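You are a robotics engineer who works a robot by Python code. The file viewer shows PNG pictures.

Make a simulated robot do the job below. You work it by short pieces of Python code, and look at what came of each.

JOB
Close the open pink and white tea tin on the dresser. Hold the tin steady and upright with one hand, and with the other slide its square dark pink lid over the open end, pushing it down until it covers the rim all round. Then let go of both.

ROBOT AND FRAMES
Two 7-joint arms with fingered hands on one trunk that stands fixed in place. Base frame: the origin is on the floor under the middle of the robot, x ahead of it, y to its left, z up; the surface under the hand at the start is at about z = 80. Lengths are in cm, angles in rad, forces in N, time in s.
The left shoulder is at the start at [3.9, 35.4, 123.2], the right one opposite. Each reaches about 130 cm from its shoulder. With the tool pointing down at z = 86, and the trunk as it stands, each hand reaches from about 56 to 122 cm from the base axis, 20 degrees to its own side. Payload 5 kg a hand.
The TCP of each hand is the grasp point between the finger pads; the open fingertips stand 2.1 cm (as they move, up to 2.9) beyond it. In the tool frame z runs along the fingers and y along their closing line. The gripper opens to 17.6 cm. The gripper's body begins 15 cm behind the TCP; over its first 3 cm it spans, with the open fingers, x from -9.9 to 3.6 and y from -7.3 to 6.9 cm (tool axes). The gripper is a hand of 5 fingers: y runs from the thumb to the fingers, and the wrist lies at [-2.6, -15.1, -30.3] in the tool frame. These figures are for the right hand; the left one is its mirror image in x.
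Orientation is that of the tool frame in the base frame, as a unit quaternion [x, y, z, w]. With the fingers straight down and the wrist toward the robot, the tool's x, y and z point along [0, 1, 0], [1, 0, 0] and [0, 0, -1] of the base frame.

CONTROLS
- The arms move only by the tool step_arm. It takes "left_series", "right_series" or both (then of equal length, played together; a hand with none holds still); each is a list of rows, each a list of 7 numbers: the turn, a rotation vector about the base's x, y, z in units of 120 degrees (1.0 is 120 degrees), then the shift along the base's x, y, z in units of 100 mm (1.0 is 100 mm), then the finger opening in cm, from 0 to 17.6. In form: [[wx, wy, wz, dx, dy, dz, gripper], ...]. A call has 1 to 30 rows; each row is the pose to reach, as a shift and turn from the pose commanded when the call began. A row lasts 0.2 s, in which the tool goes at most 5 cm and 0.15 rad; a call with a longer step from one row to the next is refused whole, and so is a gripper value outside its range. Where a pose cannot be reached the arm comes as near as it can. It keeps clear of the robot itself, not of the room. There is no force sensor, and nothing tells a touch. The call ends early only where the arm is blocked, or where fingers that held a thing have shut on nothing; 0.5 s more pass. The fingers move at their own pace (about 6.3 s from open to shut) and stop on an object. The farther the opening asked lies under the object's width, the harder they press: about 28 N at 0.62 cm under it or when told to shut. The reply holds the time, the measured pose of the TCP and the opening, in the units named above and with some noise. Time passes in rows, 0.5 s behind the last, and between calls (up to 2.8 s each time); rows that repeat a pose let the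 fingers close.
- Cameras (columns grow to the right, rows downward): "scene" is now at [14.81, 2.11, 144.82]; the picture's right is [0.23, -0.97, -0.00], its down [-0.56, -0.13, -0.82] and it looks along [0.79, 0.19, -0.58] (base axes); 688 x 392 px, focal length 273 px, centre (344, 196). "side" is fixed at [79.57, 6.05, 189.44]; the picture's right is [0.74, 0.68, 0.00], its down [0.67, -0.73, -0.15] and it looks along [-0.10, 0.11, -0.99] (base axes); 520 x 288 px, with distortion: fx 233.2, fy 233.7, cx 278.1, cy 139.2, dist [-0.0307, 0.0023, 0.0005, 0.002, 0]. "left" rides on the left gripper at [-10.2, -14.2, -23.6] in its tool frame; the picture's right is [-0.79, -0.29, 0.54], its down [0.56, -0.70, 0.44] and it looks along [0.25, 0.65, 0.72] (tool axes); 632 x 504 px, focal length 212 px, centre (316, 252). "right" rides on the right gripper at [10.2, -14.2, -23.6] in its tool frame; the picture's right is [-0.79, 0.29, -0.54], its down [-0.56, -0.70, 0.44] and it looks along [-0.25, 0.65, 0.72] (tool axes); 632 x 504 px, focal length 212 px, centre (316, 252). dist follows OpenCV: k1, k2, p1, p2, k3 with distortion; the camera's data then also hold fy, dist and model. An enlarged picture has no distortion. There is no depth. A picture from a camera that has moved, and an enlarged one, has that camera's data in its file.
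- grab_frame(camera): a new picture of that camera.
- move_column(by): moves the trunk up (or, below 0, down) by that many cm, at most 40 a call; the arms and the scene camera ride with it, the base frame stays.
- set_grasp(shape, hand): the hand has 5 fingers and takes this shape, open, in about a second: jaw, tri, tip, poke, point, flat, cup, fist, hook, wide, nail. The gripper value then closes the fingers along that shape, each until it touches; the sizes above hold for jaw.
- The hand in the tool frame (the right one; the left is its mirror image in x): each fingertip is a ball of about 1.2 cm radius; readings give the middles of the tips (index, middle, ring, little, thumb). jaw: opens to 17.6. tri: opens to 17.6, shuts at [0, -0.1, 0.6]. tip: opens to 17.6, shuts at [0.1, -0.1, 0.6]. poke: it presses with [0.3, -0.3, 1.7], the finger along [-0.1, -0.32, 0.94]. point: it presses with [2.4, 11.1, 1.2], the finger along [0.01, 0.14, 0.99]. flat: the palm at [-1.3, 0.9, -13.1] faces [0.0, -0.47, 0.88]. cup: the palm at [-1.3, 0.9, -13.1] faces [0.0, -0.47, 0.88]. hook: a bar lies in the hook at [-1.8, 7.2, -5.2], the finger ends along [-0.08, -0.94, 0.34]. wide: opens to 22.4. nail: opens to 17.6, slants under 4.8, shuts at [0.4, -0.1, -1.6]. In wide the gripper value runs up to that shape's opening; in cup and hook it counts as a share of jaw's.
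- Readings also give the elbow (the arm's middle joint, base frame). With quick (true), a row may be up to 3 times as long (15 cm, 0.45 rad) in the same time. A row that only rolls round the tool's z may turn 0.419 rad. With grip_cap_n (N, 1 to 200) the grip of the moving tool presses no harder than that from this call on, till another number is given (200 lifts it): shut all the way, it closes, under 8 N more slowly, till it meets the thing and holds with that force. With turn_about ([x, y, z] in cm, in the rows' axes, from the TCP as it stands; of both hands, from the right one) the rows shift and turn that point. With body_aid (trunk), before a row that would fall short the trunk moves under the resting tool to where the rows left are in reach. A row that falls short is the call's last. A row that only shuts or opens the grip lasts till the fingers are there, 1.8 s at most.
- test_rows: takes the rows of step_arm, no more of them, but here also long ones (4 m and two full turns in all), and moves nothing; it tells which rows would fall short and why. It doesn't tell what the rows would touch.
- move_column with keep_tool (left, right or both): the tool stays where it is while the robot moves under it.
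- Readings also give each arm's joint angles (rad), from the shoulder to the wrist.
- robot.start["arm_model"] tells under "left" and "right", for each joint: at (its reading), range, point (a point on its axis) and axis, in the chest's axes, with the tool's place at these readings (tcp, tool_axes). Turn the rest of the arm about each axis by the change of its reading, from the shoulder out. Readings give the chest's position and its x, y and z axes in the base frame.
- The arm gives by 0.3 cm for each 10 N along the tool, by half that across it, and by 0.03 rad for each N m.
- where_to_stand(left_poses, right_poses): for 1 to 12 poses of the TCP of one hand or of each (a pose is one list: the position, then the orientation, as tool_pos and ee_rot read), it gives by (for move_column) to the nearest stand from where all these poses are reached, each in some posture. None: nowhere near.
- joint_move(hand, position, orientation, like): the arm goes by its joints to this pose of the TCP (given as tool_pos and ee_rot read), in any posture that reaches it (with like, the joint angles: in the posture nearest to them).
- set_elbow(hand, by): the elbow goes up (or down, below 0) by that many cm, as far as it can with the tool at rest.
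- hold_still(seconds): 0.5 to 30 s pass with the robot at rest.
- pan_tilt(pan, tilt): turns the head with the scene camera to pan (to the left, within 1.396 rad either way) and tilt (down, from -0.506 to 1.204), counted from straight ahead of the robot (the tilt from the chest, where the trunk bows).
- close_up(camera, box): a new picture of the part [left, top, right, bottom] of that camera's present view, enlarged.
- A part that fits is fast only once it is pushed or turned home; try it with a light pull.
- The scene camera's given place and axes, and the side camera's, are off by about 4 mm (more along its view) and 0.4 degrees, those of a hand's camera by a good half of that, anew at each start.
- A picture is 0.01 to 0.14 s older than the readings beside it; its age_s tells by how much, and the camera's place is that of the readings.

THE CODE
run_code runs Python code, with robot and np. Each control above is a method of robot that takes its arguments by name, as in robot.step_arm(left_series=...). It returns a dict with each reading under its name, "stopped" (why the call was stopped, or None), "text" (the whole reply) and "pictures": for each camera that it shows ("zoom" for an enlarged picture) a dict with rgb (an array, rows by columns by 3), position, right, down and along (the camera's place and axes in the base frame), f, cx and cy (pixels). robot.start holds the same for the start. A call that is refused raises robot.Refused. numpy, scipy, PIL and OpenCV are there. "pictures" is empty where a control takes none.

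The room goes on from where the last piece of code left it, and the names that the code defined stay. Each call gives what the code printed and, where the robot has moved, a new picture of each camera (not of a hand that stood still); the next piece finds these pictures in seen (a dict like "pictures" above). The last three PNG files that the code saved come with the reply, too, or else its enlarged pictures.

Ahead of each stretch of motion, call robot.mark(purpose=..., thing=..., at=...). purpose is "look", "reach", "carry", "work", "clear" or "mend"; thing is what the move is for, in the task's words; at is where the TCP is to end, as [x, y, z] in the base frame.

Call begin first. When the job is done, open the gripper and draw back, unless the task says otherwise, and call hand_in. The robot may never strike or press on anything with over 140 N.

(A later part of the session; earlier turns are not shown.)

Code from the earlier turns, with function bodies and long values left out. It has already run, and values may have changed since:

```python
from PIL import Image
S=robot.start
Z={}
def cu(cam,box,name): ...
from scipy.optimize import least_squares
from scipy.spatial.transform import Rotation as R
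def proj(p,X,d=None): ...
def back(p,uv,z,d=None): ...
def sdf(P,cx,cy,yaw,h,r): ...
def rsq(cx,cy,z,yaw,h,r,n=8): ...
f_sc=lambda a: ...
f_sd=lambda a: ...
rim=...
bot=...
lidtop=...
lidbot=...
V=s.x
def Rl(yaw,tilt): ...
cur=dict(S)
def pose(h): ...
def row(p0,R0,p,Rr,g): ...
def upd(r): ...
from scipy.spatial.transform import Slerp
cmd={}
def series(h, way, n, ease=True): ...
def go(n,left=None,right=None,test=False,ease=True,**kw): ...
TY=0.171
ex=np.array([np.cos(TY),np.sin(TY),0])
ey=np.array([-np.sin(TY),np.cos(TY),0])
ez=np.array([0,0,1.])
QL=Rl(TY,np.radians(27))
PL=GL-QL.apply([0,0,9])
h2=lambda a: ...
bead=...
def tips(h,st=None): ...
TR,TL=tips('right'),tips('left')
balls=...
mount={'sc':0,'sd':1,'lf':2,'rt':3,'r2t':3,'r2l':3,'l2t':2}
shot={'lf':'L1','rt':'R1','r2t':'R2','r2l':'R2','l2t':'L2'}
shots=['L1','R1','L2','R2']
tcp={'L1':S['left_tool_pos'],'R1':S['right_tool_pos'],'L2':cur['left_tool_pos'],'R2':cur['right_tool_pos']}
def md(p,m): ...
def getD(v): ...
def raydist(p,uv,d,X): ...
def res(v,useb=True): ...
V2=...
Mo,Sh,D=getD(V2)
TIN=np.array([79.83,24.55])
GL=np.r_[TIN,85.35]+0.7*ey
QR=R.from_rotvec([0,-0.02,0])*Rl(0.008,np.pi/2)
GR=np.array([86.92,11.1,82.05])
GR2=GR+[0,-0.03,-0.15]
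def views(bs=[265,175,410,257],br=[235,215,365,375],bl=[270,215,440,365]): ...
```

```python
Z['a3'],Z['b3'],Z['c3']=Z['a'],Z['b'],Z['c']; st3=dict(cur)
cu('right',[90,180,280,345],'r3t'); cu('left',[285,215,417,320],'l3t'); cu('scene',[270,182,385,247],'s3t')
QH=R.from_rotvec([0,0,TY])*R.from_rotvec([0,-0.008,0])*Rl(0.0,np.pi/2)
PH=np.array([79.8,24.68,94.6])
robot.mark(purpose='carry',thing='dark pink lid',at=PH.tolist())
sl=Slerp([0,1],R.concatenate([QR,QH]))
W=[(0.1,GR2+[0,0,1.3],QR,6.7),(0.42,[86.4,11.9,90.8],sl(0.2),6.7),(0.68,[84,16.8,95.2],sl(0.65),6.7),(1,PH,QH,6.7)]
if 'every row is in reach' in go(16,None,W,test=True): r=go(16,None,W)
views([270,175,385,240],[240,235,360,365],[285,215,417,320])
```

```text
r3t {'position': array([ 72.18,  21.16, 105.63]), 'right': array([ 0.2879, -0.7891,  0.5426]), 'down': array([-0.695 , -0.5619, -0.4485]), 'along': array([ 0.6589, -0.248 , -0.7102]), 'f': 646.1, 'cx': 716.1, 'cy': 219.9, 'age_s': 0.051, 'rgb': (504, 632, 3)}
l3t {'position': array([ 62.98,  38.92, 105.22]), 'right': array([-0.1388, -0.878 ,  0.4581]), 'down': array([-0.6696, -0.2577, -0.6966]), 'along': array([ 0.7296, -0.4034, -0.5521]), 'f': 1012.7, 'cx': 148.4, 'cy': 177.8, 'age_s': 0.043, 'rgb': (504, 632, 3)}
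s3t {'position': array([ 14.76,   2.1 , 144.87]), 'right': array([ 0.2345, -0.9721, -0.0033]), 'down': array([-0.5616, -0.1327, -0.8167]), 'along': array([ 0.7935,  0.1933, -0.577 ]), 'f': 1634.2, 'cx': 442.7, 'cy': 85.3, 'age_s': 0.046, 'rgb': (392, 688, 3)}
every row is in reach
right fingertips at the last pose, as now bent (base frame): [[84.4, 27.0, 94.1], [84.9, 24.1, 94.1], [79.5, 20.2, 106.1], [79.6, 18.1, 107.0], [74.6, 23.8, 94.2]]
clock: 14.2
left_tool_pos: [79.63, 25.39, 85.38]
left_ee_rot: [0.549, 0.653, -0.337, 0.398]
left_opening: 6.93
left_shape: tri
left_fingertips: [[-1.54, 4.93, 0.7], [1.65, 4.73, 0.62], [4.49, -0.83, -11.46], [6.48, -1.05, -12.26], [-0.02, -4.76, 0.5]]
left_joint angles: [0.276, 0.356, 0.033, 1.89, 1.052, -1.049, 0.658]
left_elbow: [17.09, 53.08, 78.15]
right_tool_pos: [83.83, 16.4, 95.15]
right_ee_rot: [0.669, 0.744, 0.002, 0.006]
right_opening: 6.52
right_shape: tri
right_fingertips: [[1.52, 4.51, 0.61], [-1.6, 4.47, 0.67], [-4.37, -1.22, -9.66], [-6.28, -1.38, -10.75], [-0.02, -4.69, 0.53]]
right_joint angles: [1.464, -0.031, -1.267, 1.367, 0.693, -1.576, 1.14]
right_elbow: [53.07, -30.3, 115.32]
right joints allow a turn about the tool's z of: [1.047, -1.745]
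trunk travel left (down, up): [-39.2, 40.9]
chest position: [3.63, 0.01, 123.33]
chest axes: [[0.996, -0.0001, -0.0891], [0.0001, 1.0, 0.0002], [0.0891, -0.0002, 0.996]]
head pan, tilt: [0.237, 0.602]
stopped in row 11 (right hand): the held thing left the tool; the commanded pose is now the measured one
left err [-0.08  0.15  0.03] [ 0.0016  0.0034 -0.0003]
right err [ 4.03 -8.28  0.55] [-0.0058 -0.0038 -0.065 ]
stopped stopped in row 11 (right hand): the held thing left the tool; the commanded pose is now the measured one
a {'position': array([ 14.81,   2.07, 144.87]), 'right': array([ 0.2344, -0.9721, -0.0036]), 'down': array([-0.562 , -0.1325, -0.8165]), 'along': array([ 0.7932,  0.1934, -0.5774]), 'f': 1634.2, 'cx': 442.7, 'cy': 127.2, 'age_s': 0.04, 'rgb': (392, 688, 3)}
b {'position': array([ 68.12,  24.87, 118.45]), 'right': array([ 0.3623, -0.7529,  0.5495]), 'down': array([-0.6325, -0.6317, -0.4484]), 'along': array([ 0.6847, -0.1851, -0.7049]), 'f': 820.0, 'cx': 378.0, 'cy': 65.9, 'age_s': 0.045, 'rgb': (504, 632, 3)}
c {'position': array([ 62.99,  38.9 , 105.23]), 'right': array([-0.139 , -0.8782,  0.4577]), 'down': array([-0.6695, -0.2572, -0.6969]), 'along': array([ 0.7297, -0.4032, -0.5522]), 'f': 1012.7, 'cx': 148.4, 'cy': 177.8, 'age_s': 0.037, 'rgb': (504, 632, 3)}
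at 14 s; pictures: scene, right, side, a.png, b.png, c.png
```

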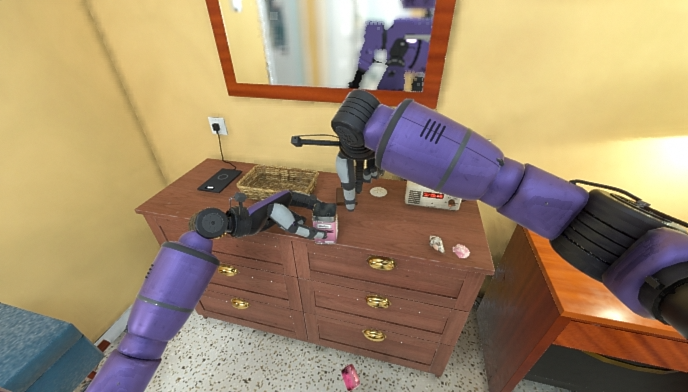

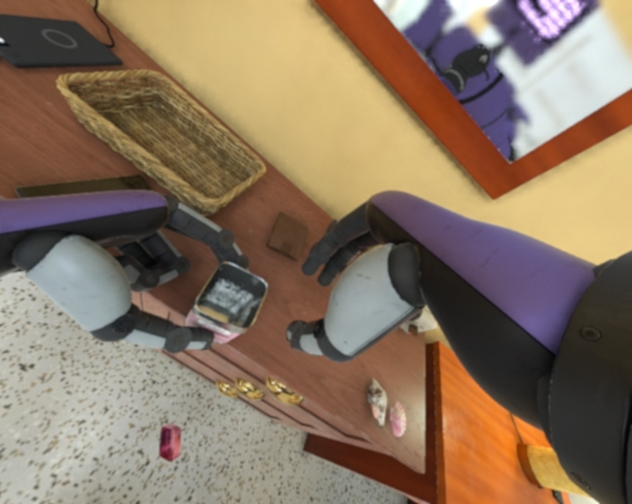

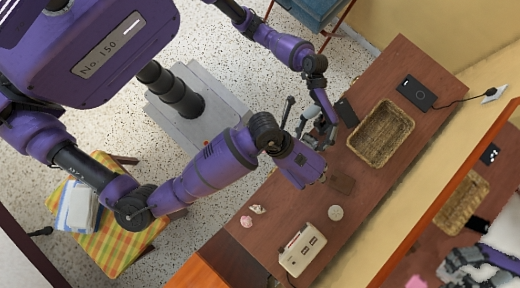

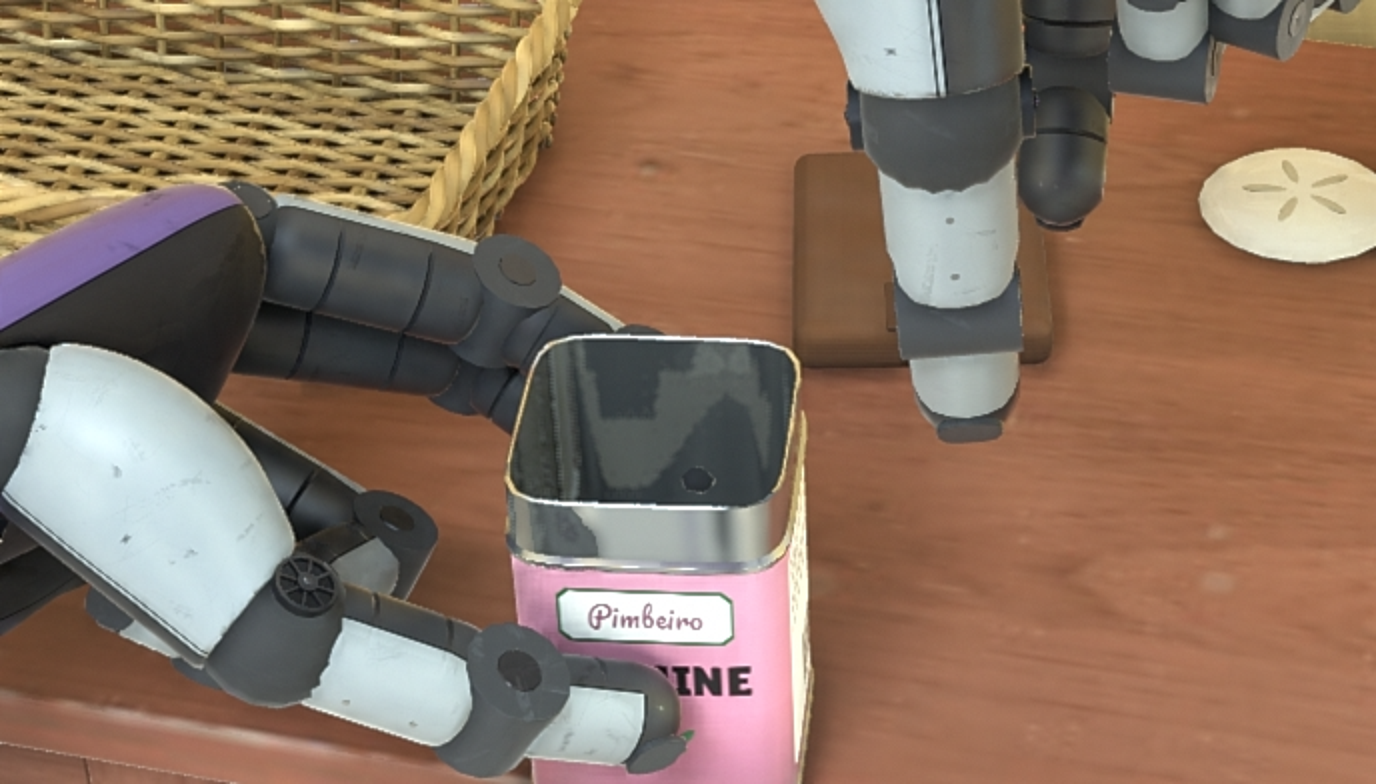

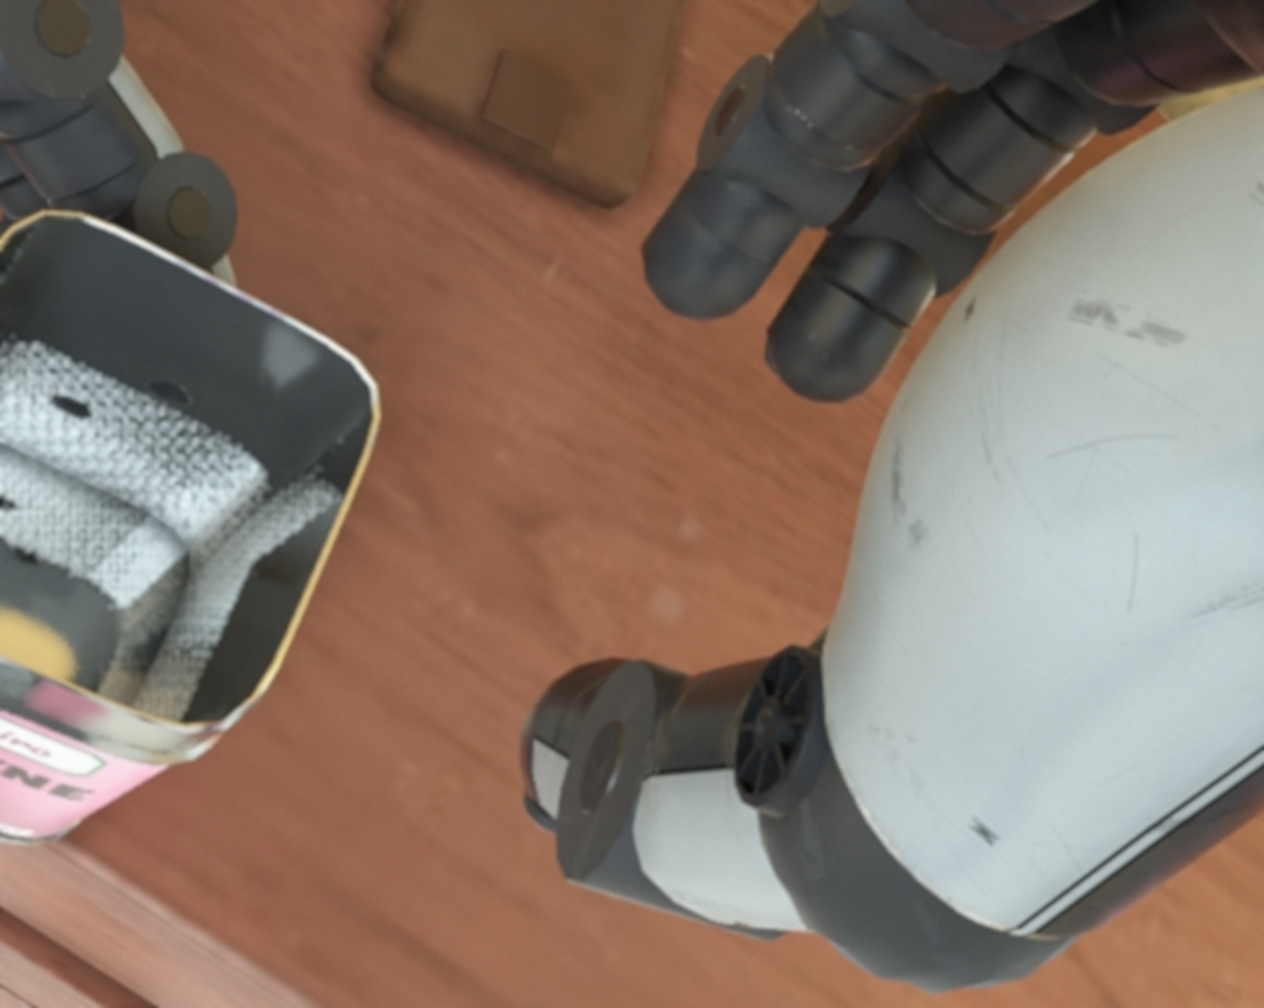

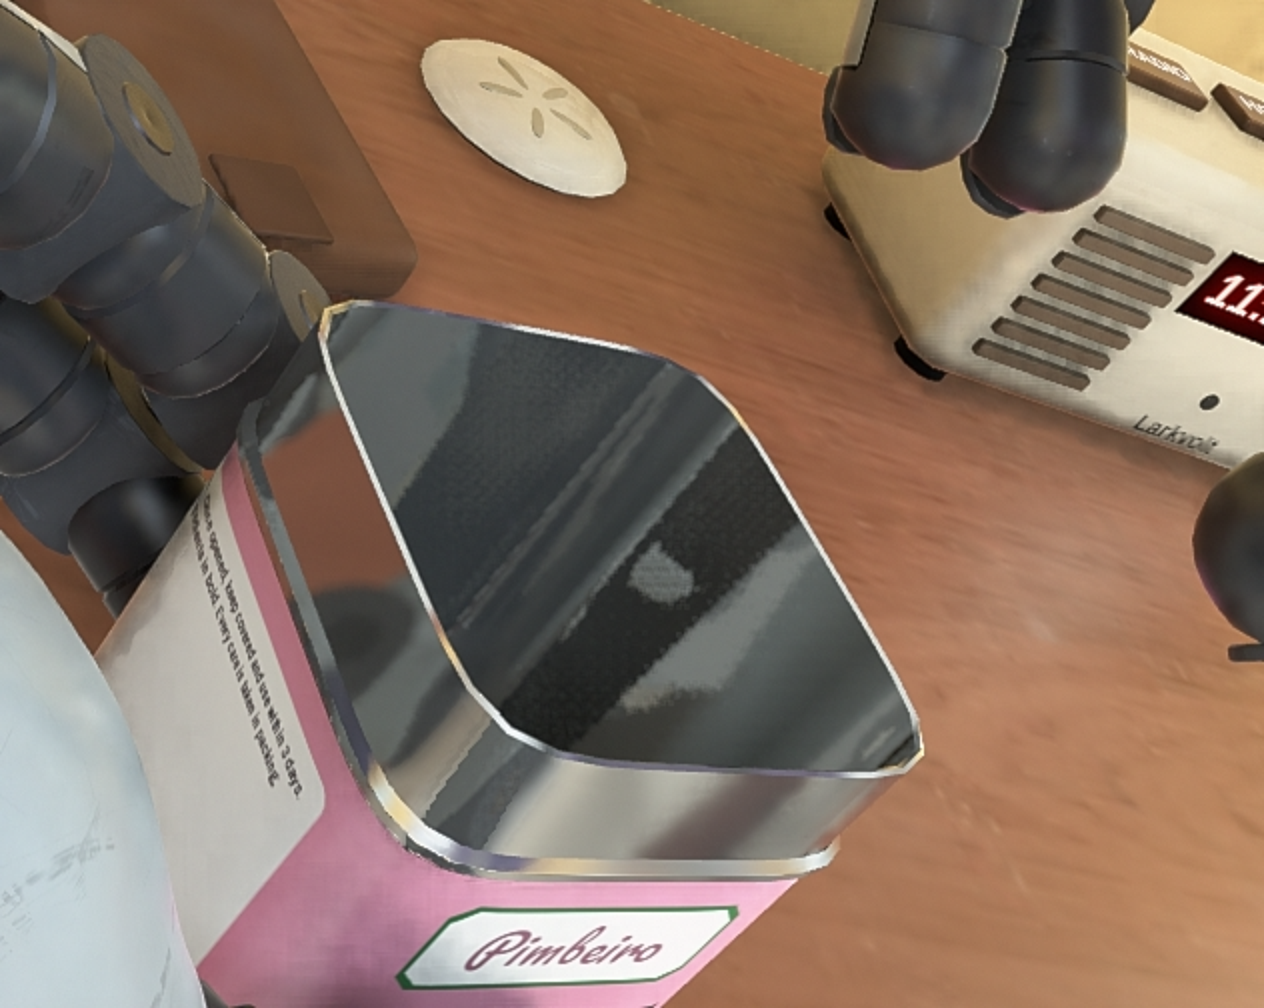

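```python
p,q=pose('right'); cmd['right']=[p,q,6.7]
G={}
for c in ('scene','right','left'):
    r=robot.grab_frame(camera=c); G[c]=r['pictures'][c]; Image.fromarray(G[c]['rgb']).save('g_'+c+'.png')
print(r['text'])
```

```text
taken
at 14 s; pictures: g_scene.png, g_right.png, g_left.png
```

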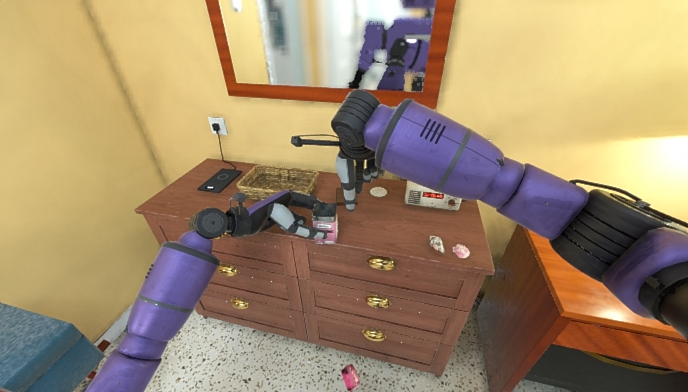

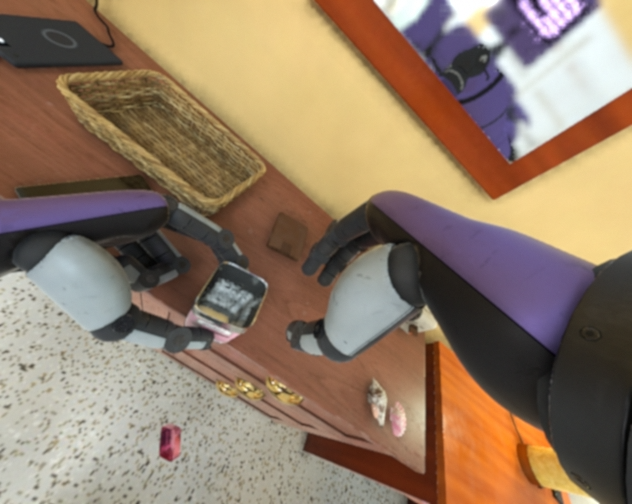

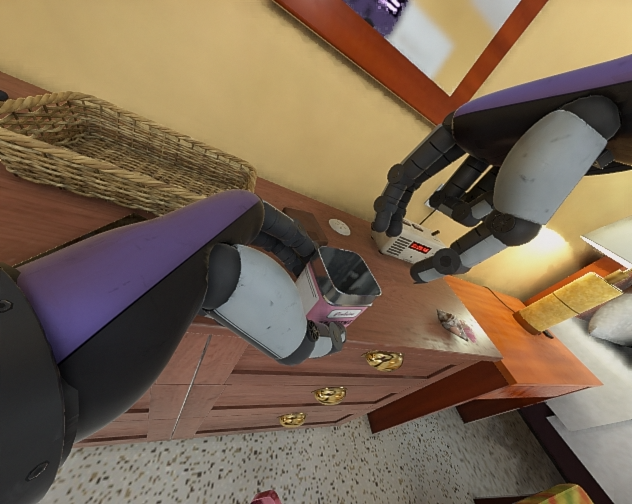

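```python
def tri(obs):
    A=np.zeros((3,3)); b=np.zeros(3)
    for p,uv in obs:
        c=p['position']; d=back(p,uv,-10)[0]-c; d/=np.linalg.norm(d); M=np.eye(3)-np.outer(d,d); A+=M; b+=M@c
    return np.linalg.solve(A,b)
print(tri([(G['scene'],(350,377)),(G['right'],(170,442))]))
robot.mark(purpose='mend',thing='dark pink lid, fallen off the dresser',at=cmd['right'][0].tolist())
r=upd(robot.pan_tilt(pan=0.2,tilt=0.95))
```

```text
[59.80910367 10.75348677 27.01097905]
clock: 15.5
left_tool_pos: [79.62, 25.38, 85.35]
left_ee_rot: [0.549, 0.653, -0.337, 0.398]
left_opening: 6.9
left_shape: tri
left_fingertips: [[-1.54, 4.93, 0.7], [1.54, 4.76, 0.72], [4.32, -0.68, -11.52], [6.48, -1.05, -12.26], [-0.02, -4.76, 0.5]]
left_joint angles: [0.276, 0.356, 0.033, 1.89, 1.052, -1.049, 0.658]
left_elbow: [17.08, 52.87, 78.04]
right_tool_pos: [83.8, 16.36, 95.16]
right_ee_rot: [0.668, 0.744, 0.003, 0.005]
right_opening: 6.62
right_shape: tri
right_fingertips: [[1.52, 4.51, 0.61], [-1.6, 4.47, 0.67], [-4.37, -1.22, -9.66], [-6.4, -1.39, -10.83], [-0.02, -4.69, 0.53]]
right_joint angles: [1.463, -0.028, -1.264, 1.368, 0.695, -1.574, 1.14]
right_elbow: [53.13, -30.24, 115.32]
trunk travel left (down, up): [-39.2, 40.9]
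chest position: [3.68, -0.01, 123.45]
chest axes: [[0.996, -0.0001, -0.0889], [0.0001, 1.0, -0.0001], [0.0889, 0.0001, 0.996]]
head pan, tilt: [0.199, 0.948]
at 15 s; pictures: scene, side
```

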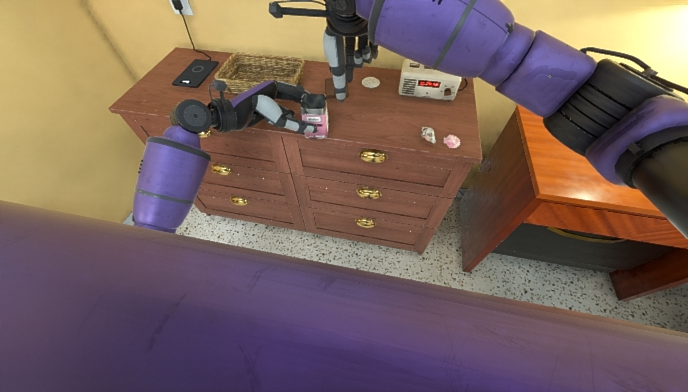

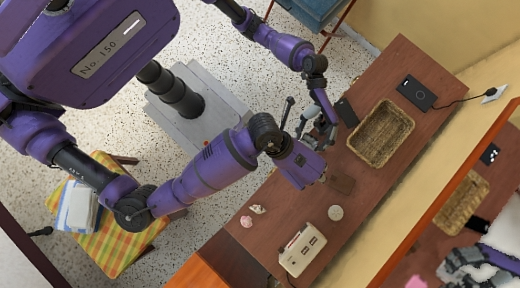

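```python
for c in ('right','left'):
    r=robot.grab_frame(camera=c); G[c]=r['pictures'][c]; Image.fromarray(G[c]['rgb']).save('g_'+c+'.png')
p=cu('side',[100,60,320,230],'sf'); Image.fromarray(p['rgb']).resize((1560,867),Image.BICUBIC).save('sf.png')
```

```text
sf {'position': array([ 79.57,   6.05, 189.44]), 'right': array([0.7378, 0.675 , 0.    ]), 'down': array([ 0.6673, -0.7293, -0.1511]), 'along': array([-0.102 ,  0.1115, -0.9885]), 'f': 387.3, 'cx': 377.1, 'cy': 134.6, 'age_s': 0.084, 'rgb': (289, 520, 3)}
at 15 s; pictures: g_right.png, g_left.png, sf.png
```

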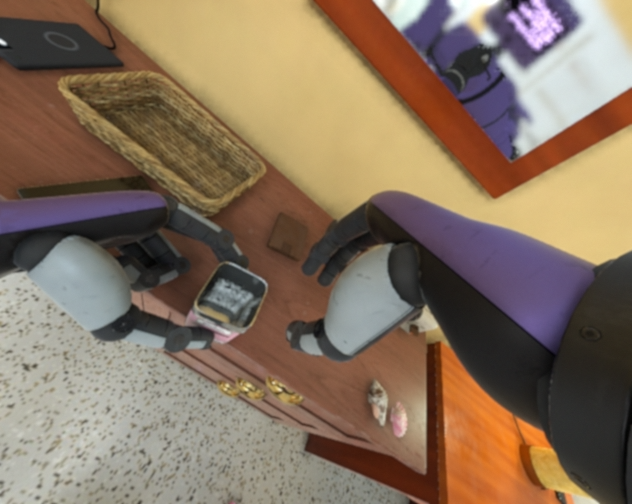

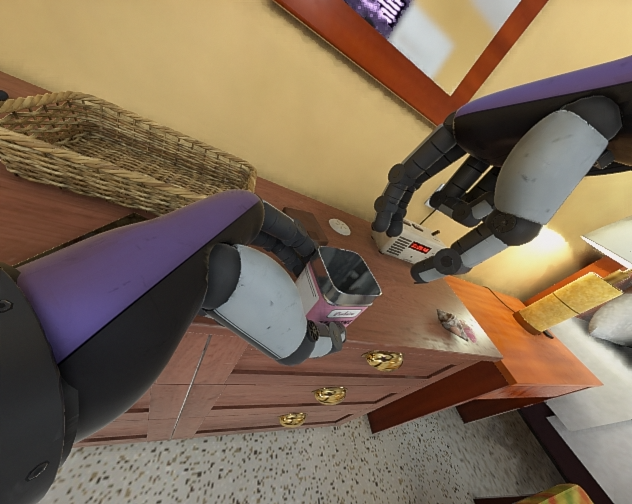

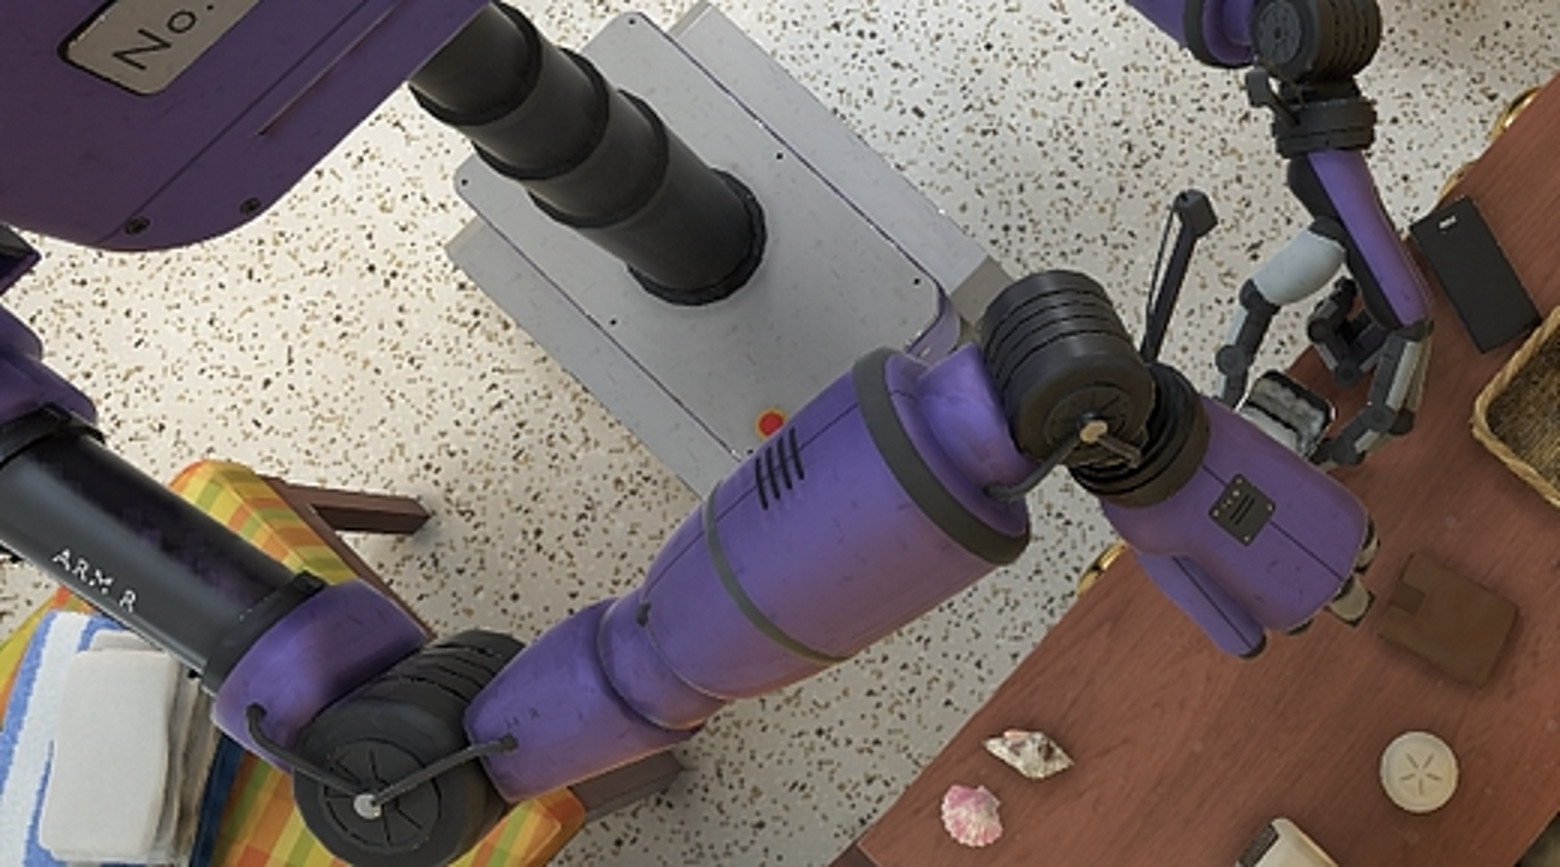

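```python
print(back(G['right'],[(235,502)],1))
p=cu('right',[180,420,290,504],'rf')
p=Z['sf']
print('base corners',back(p,f_sd([(1013,280),(945,310)]),0).round(1),back(p,f_sd([(990,255),(445,245),(707,3),(700,495)]),10).round(1),back(p,f_sd([(935,290),(770,422),(455,182),(633,12)]),22).round(1))
print('stool feet',back(p,f_sd([(428,515),(682,770)]),0).round(1),'seat',back(p,f_sd([(215,460),(580,810)]),45).round(1))
print(back(S['pictures']['side'],[(185,210)],0),back(S['pictures']['side'],[(170,222)],45))
print('nightstand foot',back(seen['scene'],[(466,271)],0),'dresser foot',back(seen['scene'],[(420,252),(208,215)],0))
```

```text
[[ 51.48703849 -26.7514932    1.        ]]
rf {'position': array([ 68.28,  24.86, 118.57]), 'right': array([ 0.3663, -0.7552,  0.5437]), 'down': array([-0.6332, -0.6304, -0.4491]), 'along': array([ 0.6819, -0.1798, -0.7091]), 'f': 1215.3, 'cx': 781.4, 'cy': -943.9, 'age_s': 0.044, 'rgb': (504, 632, 3)}
base corners [[31.2 29.5  0. ]
 [26.4 18.1  0. ]] [[ 28.2  28.8  10. ]
 [-37.  -28.7  10. ]
 [-35.7  28.4  10. ]
 [ 21.5 -29.2  10. ]] [[ 29.4  17.9  22. ]
 [ 25.3 -12.5  22. ]
 [-35.4 -18.8  22. ]
 [-35.3  18.2  22. ]]
stool feet [[-12.  -63.2   0. ]
 [ 47.2 -63.3   0. ]] seat [[-14.9 -60.1  45. ]
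 [ 49.2 -58.3  45. ]]
[[ 43.96509784 -63.35412638   0.        ]] [[ 50.79621353 -57.68277437  45.        ]]
nightstand foot [[ 75.27789235 -51.72539837   0.        ]] dresser foot [[ 81.35450509 -27.32804931   0.        ]
 [ 80.24964781  99.40363545   0.        ]]
at 15 s; pictures: rf.png
```

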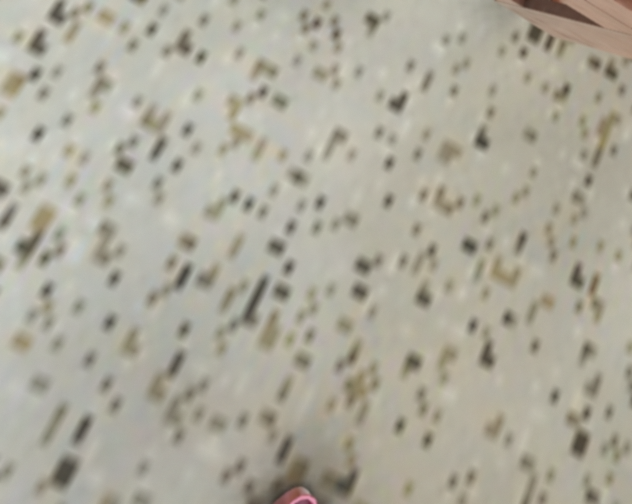

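```python
Q0=Rl(0,np.pi/2)
for yaw in (-0.8,-0.4,0,0.4,0.8,1.2,1.57):
    print(yaw,robot.where_to_stand(right_poses=[[48.5,-29,2]+list(Rl(yaw,np.pi/2).as_quat())])['text'].replace('\n',' | '))
Q1=Rl(0.3,np.pi/2)
W=[(0.35,[63,2,92],Q1,9),(0.7,[56,-14,68],Q1,11),(1,[51,-25,42],Q1,11)]
go(24,None,W,test=True)
```

```text
-0.8 by: None
-0.4 by: None
0 by: None
0.4 by: None
0.8 by: -20.0
1.2 by: -30.0
1.57 by: -30.0
every row is in reach
right fingertips at the last pose, as now bent (base frame): [[54.8, -22.2, 41.5], [55.7, -25.2, 41.5], [51.1, -29.6, 51.8], [51.5, -31.6, 52.9], [46.5, -26.4, 41.6]]
at 15 s; pictures: scene, side
```

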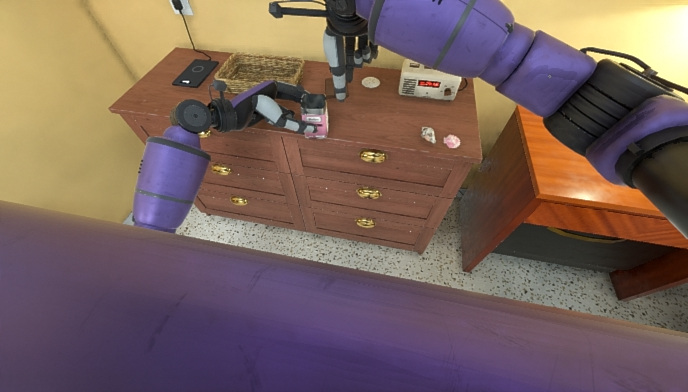

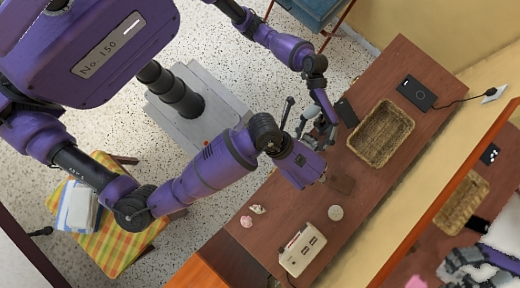

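```python
Q1=Rl(0.9,np.pi/2); P1=np.array([54.,-22,50])
robot.mark(purpose='mend',thing='dark pink lid on the floor',at=P1.tolist())
W=[(0.38,[63,2,93],Rl(0.35,np.pi/2),9),(0.7,[57,-12,72],Rl(0.65,np.pi/2),11),(1,P1,Q1,11)]
if 'every row is in reach' in go(24,None,W,test=True): r=go(24,None,W)
```

```text
every row is in reach
right fingertips at the last pose, as now bent (base frame): [[55.6, -17.6, 49.5], [58.0, -19.5, 49.5], [56.6, -25.7, 59.8], [58.1, -27.1, 60.9], [51.0, -25.7, 49.6]]
Traceback (most recent call last):
  File "code19", line 5, in <module>
    if 'every row is in reach' in go(24,None,W,test=True): r=go(24,None,W)
                                                             ~~^^^^^^^^^^^
  File "code8", line 30, in go
    r=robot.step_arm(**a,**kw); upd(r)
Refused: row 14 steps farther than a row can; nothing moved
at 15 s; pictures: scene, side
```

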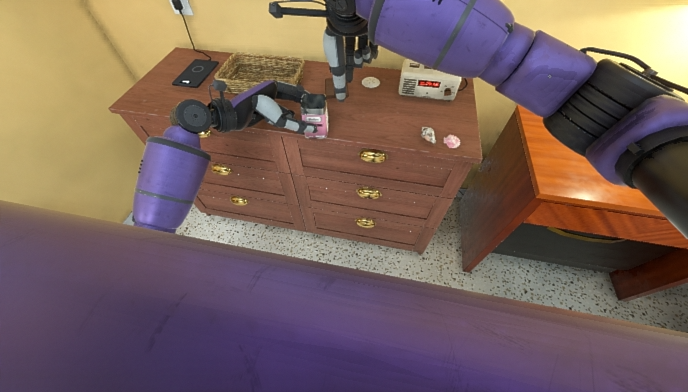

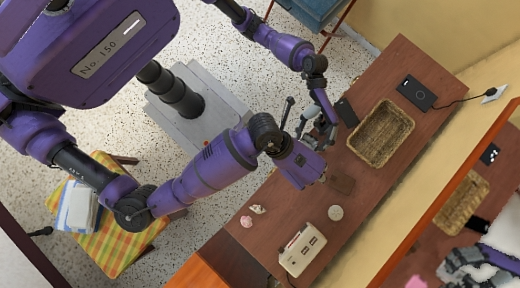

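```python
r=go(28,None,W)
```

```text
clock: 21.6
left_tool_pos: [79.62, 25.38, 85.36]
left_ee_rot: [0.549, 0.653, -0.337, 0.399]
left_opening: 6.93
left_shape: tri
left_fingertips: [[-1.54, 4.93, 0.7], [1.54, 4.76, 0.72], [4.38, -0.72, -11.5], [6.48, -1.05, -12.26], [-0.02, -4.76, 0.5]]
left_joint angles: [0.278, 0.356, 0.033, 1.89, 1.052, -1.051, 0.658]
left_elbow: [16.83, 52.86, 78.13]
right_tool_pos: [53.87, -21.83, 50.26]
right_ee_rot: [0.327, 0.945, 0.002, -0.002]
right_opening: 10.95
right_shape: tri
right_fingertips: [[1.48, 6.68, 0.68], [-1.57, 6.66, 0.72], [-4.37, -1.22, -9.66], [-6.4, -1.39, -10.83], [0.05, -6.92, 0.38]]
right_joint angles: [0.862, 0.935, -1.578, 1.972, 0.541, -0.583, 0.483]
right_elbow: [26.68, -73.3, 100.28]
right joints allow a turn about the tool's z of: [2.618, -0.349]
trunk travel left (down, up): [-39.2, 40.9]
chest position: [3.65, -0.02, 123.4]
chest axes: [[0.996, 0.0, -0.0889], [0.0, 1.0, 0.0], [0.0889, 0.0, 0.996]]
head pan, tilt: [0.199, 0.948]
left err [-0.09  0.14  0.01] [0.0005 0.0021 0.0004]
right err [-0.13  0.17  0.26] [0.0051 0.0025 0.0045]
stopped None
at 22 s; pictures: scene, right, side
```

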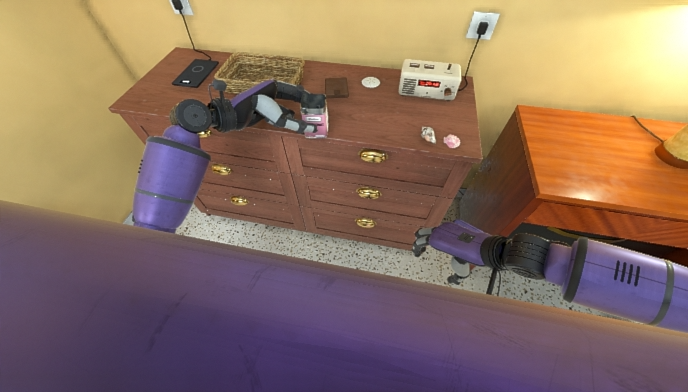

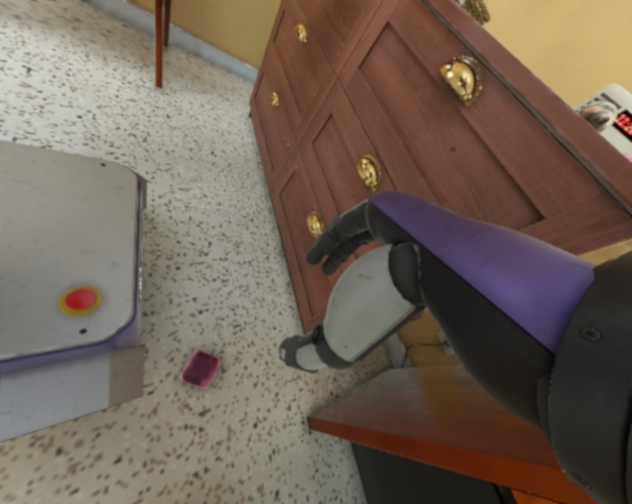

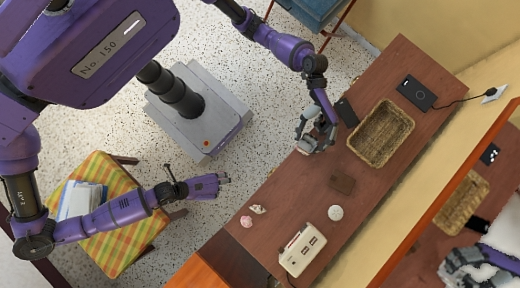

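```python
p=cu('right',[150,328,255,412],'f1'); Image.fromarray(p['rgb']).resize((1264,1008),Image.BICUBIC).save('f1.png'); st_f1=dict(cur)
print(back(seen['right'],[(202,369)],1.8),back(seen['right'],[(143,398)],0),back(seen['right'],[(108,406)],12),back(seen['right'],[(135,310)],22))
p=cu('side',[180,155,270,215],'f1s')
```

```text
f1 {'position': array([ 37.06, -27.06,  73.84]), 'right': array([ 0.8006, -0.2683,  0.5357]), 'down': array([ 0.0016, -0.8932, -0.4496]), 'along': array([ 0.5991,  0.3609, -0.7147]), 'f': 1269.1, 'cx': 997.0, 'cy': -456.0, 'age_s': 0.054, 'rgb': (504, 632, 3)}
[[ 46.75170287 -26.40384344   1.8       ]] [[ 34.30169582 -28.88787414   0.        ]] [[ 29.68579408 -28.06935885  12.        ]] [[ 33.63683733 -13.24210603  22.        ]]
f1s {'position': array([ 79.57,   6.05, 189.44]), 'right': array([0.7378, 0.675 , 0.    ]), 'down': array([ 0.6673, -0.7293, -0.1511]), 'along': array([-0.102 ,  0.1115, -0.9885]), 'f': 1110.9, 'cx': 515.6, 'cy': -75.0, 'age_s': 0.061, 'rgb': (289, 520, 3)}
at 22 s; pictures: f1.png, f1s.png
```

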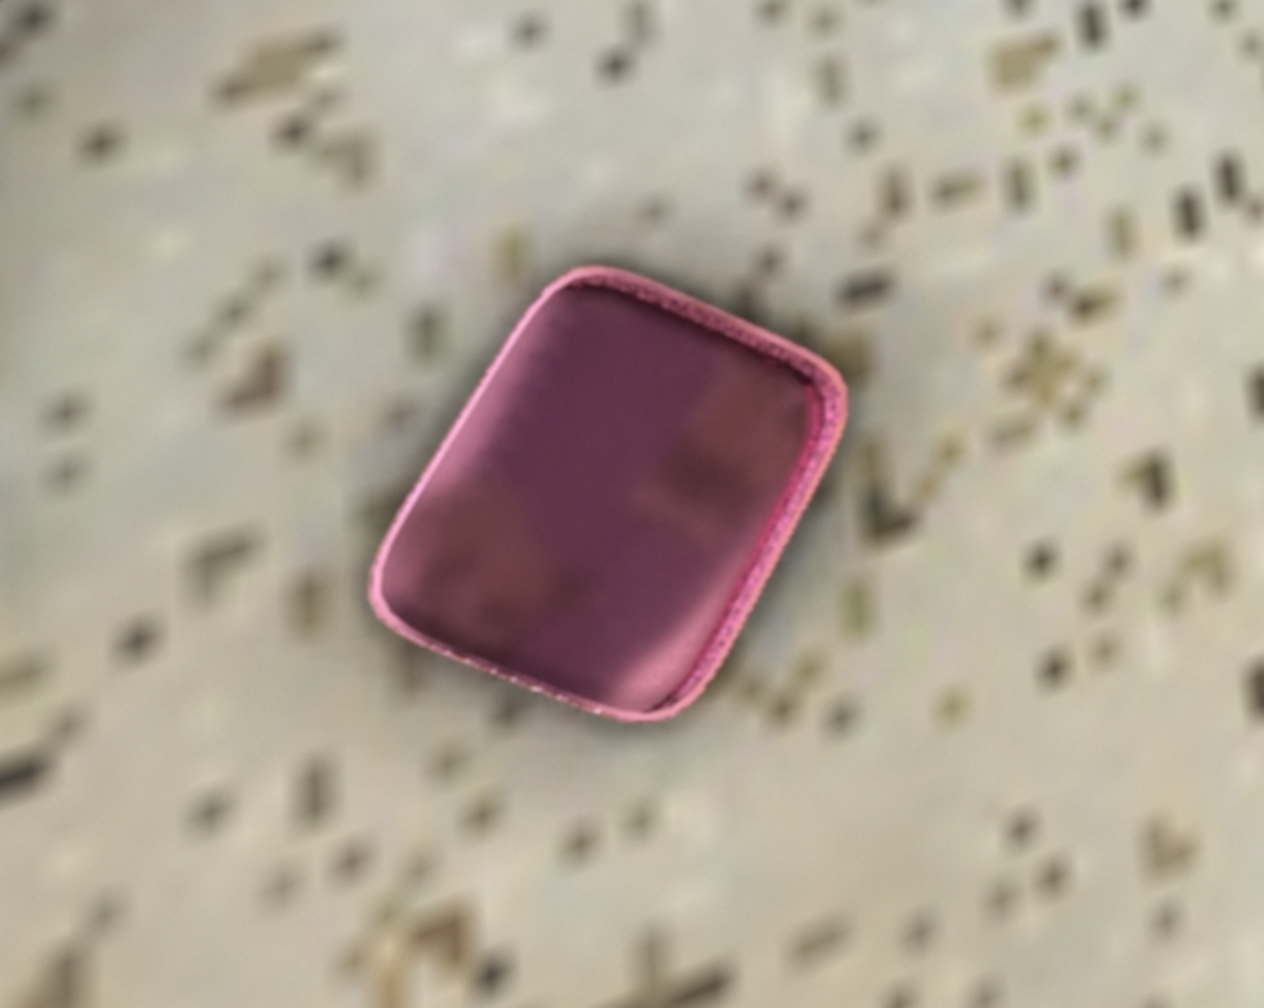

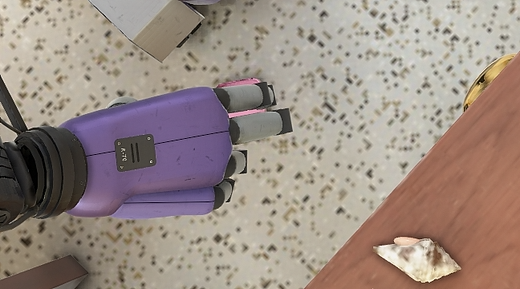

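```python
u=h2([(595,266),(640,277),(720,310),(800,346),(835,368),(849,405),(835,455),(780,560),(725,660),(690,707),(645,722),(590,711),(500,680),(410,642),(378,618),(369,590),(385,535),(440,440),(510,335),(550,283)])
dR=md(Z['f1'],Mo[3])
P=back(Z['f1'],u,1.8,dR)
s=least_squares(lambda v:sdf(P,*v),[46.7,-26.4,1.0,3.85,1.5]); print(s.x,np.abs(s.fun).max())
FL=s.x
for yaw in (FL[2]-np.pi/2,FL[2],FL[2]+np.pi/2):
    print(yaw,robot.where_to_stand(right_poses=[[FL[0],FL[1],z]+list(Rl(yaw,np.pi/2).as_quat()) for z in (2,10)])['text'].replace('\n',' | '))
go(10,None,[(1,[FL[0],FL[1],2],Rl(FL[2],np.pi/2),10)],test=True,ease=False)
```

```text
[ 46.7063097  -26.05060836   0.92403331   3.91592338   1.57313711] 0.06034543591652386
-0.6467630190869533 by: None
0.9240333077079432 by: -20.0
2.49482963450284 by: -30.0
right hand would fall short: row 10 (row 10: the arm is stretched; short by 1.3 cm and 0.0 rad; the last pose is in reach with the trunk moved by -10.0 cm; with body_aid the robot looks for a place from which the rows are in reach)
right fingertips at the last pose, as now bent (base frame): [[49.5, -19.8, 1.5], [51.9, -21.6, 1.5], [49.4, -29.7, 11.8], [50.9, -31.1, 12.9], [42.5, -31.6, 1.6]]
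at 22 s; pictures: scene, side
```

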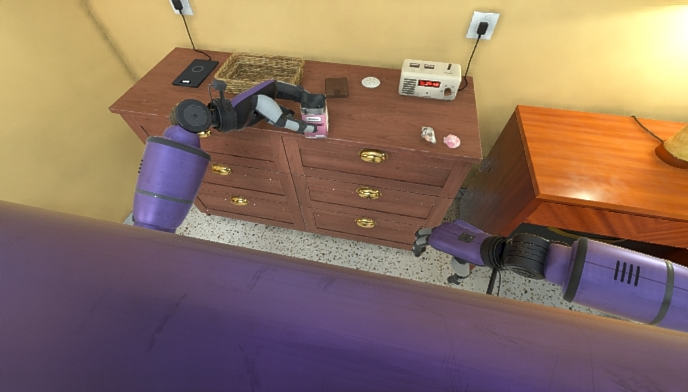

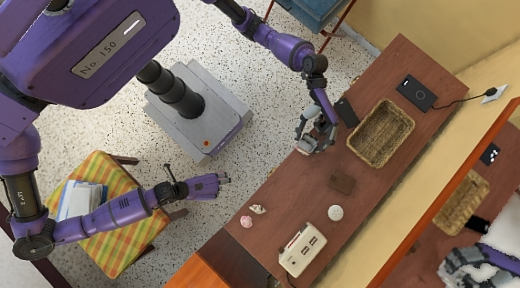

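```python
def Ryz(y,z):
    y=np.array(y,float); z=np.array(z,float); z/=np.linalg.norm(z); y=y-z*(y@z); y/=np.linalg.norm(y)
    return R.from_matrix(np.c_[np.cross(y,z),y,z])
def T(h,poses):
    p0,R0,g=cmd[h]
    t=robot.test_rows(**{h+'_series':[[float(a) for a in row(p0,R0,p,q,g)] for p,q in poses]})['text']
    return t.split('\n')[0]
up=np.array([0,0,12.])
QRT=Ryz(ex,ey*np.cos(np.radians(27))-ez*np.sin(np.radians(27))); GRT=np.r_[TIN,85.35]-0.7*ey
for HO in ([88,6,110],):
  HO=np.array(HO,float)
  for a in (0,20,45,-45,-20):
    aR=np.radians(-a); aL=aR+(np.pi/2 if a>=0 else -np.pi/2)
    qR=Ryz([np.cos(aR),0,np.sin(aR)],[0,1,0]); qL=Ryz([np.cos(aL),0,np.sin(aL)],[0,-1,0])
    print(a,'L',T('left',[(PL,QL),(HO+[0,14,0]+up,qL),(HO+up,qL),(np.r_[TIN,104]+up,Rl(TY,np.pi/2)),(np.r_[TIN,90]+up,Rl(TY,np.pi/2))]))
    print(a,'R',T('right',[(np.array([58,-8,85])+up,Slerp([0,1],R.concatenate([Q1,qR]))(0.7)),(np.array([68,-3,108])+up,qR),(HO+up,qR),(HO+[0,-8,0]+up,qR),(GRT-QRT.apply([0,0,10])+up,QRT),(GRT+up,QRT)]))
```

```text
0 L every row is in reach
0 R every row is in reach
20 L every row is in reach
20 R every row is in reach
45 L every row is in reach
45 R every row is in reach
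-45 L every row is in reach
-45 R every row is in reach
-20 L every row is in reach
-20 R every row is in reach
at 22 s; pictures: scene, side
```

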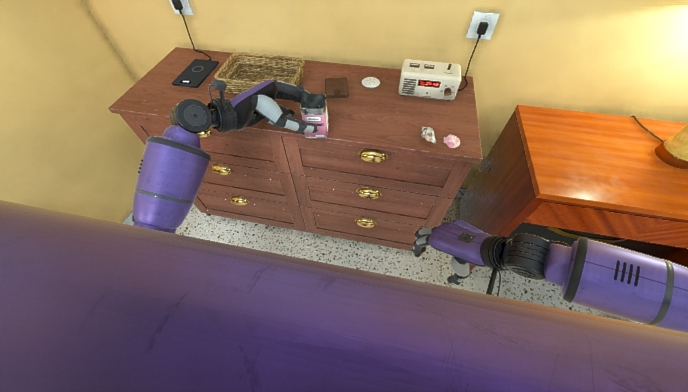

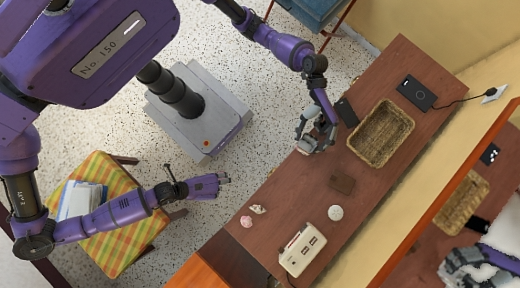

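```python
robot.mark(purpose='mend',thing='dark pink lid on the floor; the left hand lets go of the tin',at=[46.7,-26.1,2.1])
QF=Rl(FL[2],np.pi/2)*R.from_rotvec([-0.027,0,0])
print('thumb/finger heights',QF.apply([[0,-5.1,0.46],[0,5.1,0.72]])[:,2])
L=[(0.2,GL,QL,10.2),(0.5,PL,QL,11.5),(1,np.array([79.,34,117]),QL,11.5)]
Rr=[(1,np.array([46.8,-26.2,22.]),QF,10.5)]
if 'every row is in reach' in go(24,L,Rr,test=True):
    r=go(24,L,Rr)
```

```text
thumb/finger heights [-0.59751561 -0.58205431]
every row is in reach
left fingertips at the last pose, as now bent (base frame): [[83.9, 33.6, 118.1], [83.6, 34.9, 115.5], [76.1, 46.0, 118.5], [75.6, 47.6, 116.9], [74.4, 32.8, 116.9]]
right fingertips at the last pose, as now bent (base frame): [[49.6, -19.9, 21.6], [52.0, -21.7, 21.6], [49.4, -30.1, 31.8], [50.8, -31.4, 32.9], [42.6, -31.7, 21.4]]
clock: 26.8
left_tool_pos: [78.78, 34.14, 117.1]
left_ee_rot: [0.55, 0.653, -0.337, 0.396]
left_opening: 11.41
left_shape: tri
left_fingertips: [[-1.54, 6.91, 0.7], [1.51, 6.92, 0.64], [4.28, -1.18, -9.72], [6.45, -1.49, -10.83], [0.0, -7.03, 0.43]]
left_joint angles: [0.696, 0.6, 0.105, 1.979, 1.222, -1.414, 1.037]
left_elbow: [31.06, 63.99, 92.14]
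right_tool_pos: [46.66, -26.3, 22.18]
right_ee_rot: [0.317, 0.948, 0.016, 0.005]
right_opening: 10.61
right_shape: tri
right_fingertips: [[1.47, 6.49, 0.76], [-1.43, 6.61, 0.69], [-4.37, -1.22, -9.66], [-6.4, -1.39, -10.83], [-0.02, -6.67, 0.5]]
right_joint angles: [0.469, 0.719, -1.473, 1.374, 0.243, -0.133, 0.461]
right_elbow: [19.73, -65.65, 86.36]
left joints allow a turn about the tool's z of: [3.316, -2.443]
right joints allow a turn about the tool's z of: [1.745, -1.92]
trunk travel left (down, up): [-39.2, 40.9]
chest position: [3.64, -0.01, 123.48]
chest axes: [[0.9961, 0.0, -0.0884], [0.0, 1.0, -0.0001], [0.0884, 0.0001, 0.9961]]
head pan, tilt: [0.199, 0.948]
left err [-0.22  0.14  0.1 ] [ 0.0046  0.0054 -0.0029]
right err [-0.14 -0.1   0.18] [ 0.0056 -0.0034  0.0014]
stopped None
at 27 s; pictures: scene, right, left, side
```

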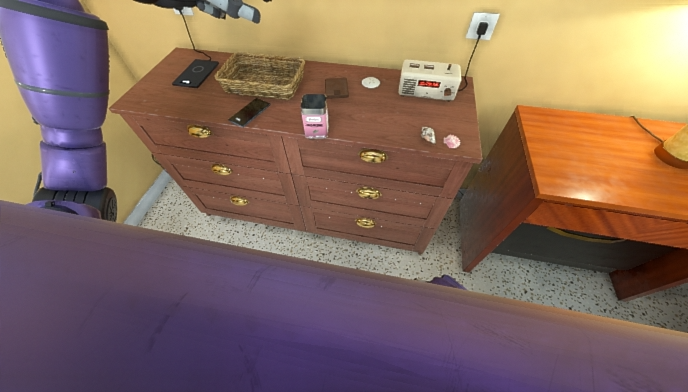

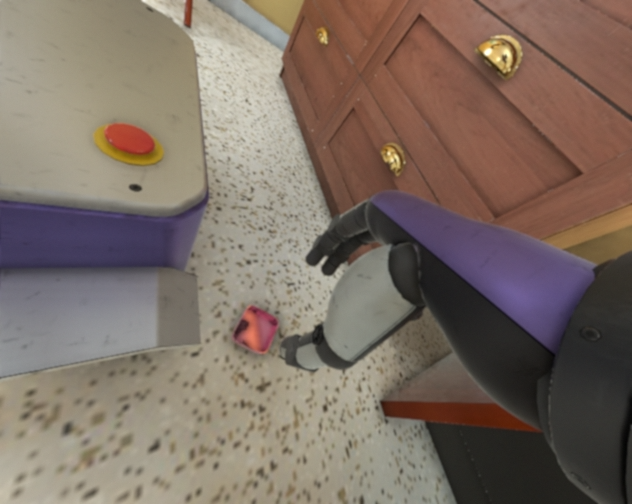

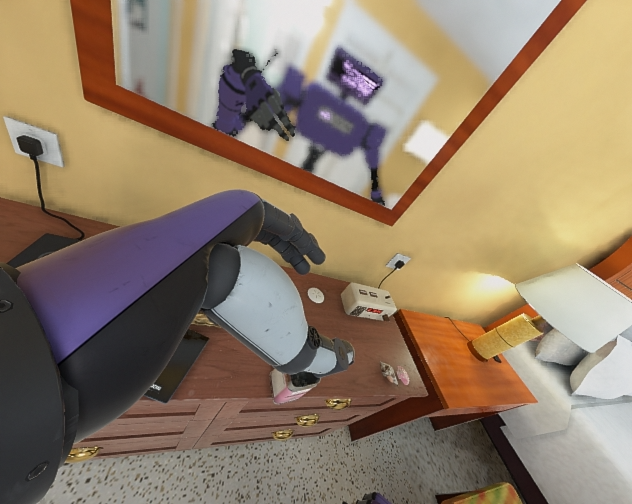

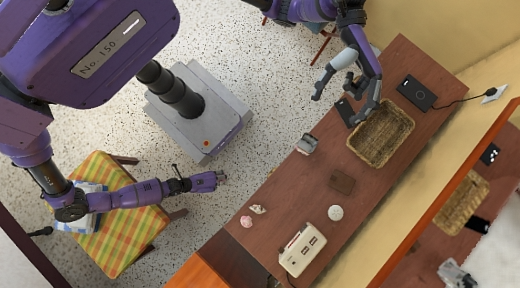

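```python
print(tri([(seen['left'],(487,485)),(seen['side'],(169,222))]))
p=cu('side',[20,140,180,260],'tw'); Image.fromarray(p['rgb']).resize((1560,867),Image.BICUBIC).save('tw.png')
for z in (45,50,55,60,65):
    print(z,back(Z['sf'],f_sd([(50,615),(130,630),(55,660),(170,660),(190,850),(225,760)]),z)[:,:2].round(0).tolist())
cu('right',[205,288,310,372],'f2'); st_f2=dict(cur)
```

```text
[ 54.67955401 -46.02564411  72.62626741]
tw {'position': array([ 79.57,   6.05, 189.44]), 'right': array([0.7378, 0.675 , 0.    ]), 'down': array([ 0.6673, -0.7293, -0.1511]), 'along': array([-0.102 ,  0.1115, -0.9885]), 'f': 535.3, 'cx': 680.2, 'cy': -1.5, 'age_s': 0.059, 'rgb': (289, 520, 3)}
45 [[-15.0, -86.0], [-7.0, -81.0], [-11.0, -89.0], [-0.0, -80.0], [18.0, -93.0], [14.0, -83.0]]
50 [[-12.0, -83.0], [-4.0, -78.0], [-8.0, -86.0], [2.0, -77.0], [20.0, -89.0], [16.0, -80.0]]
55 [[-9.0, -80.0], [-1.0, -75.0], [-4.0, -83.0], [5.0, -74.0], [23.0, -86.0], [18.0, -77.0]]
60 [[-5.0, -77.0], [2.0, -72.0], [-1.0, -79.0], [8.0, -71.0], [25.0, -82.0], [20.0, -74.0]]
65 [[-2.0, -73.0], [5.0, -69.0], [2.0, -76.0], [11.0, -68.0], [27.0, -79.0], [23.0, -71.0]]
f2 {'position': array([ 29.48, -32.11,  45.17]), 'right': array([ 0.7933, -0.2598,  0.5505]), 'down': array([ 0.0316, -0.8855, -0.4636]), 'along': array([ 0.608 ,  0.3852, -0.6943]), 'f': 1269.1, 'cx': 667.0, 'cy': -216.0, 'age_s': 0.052, 'rgb': (504, 632, 3)}
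at 27 s; pictures: tw.png, f2.png
```

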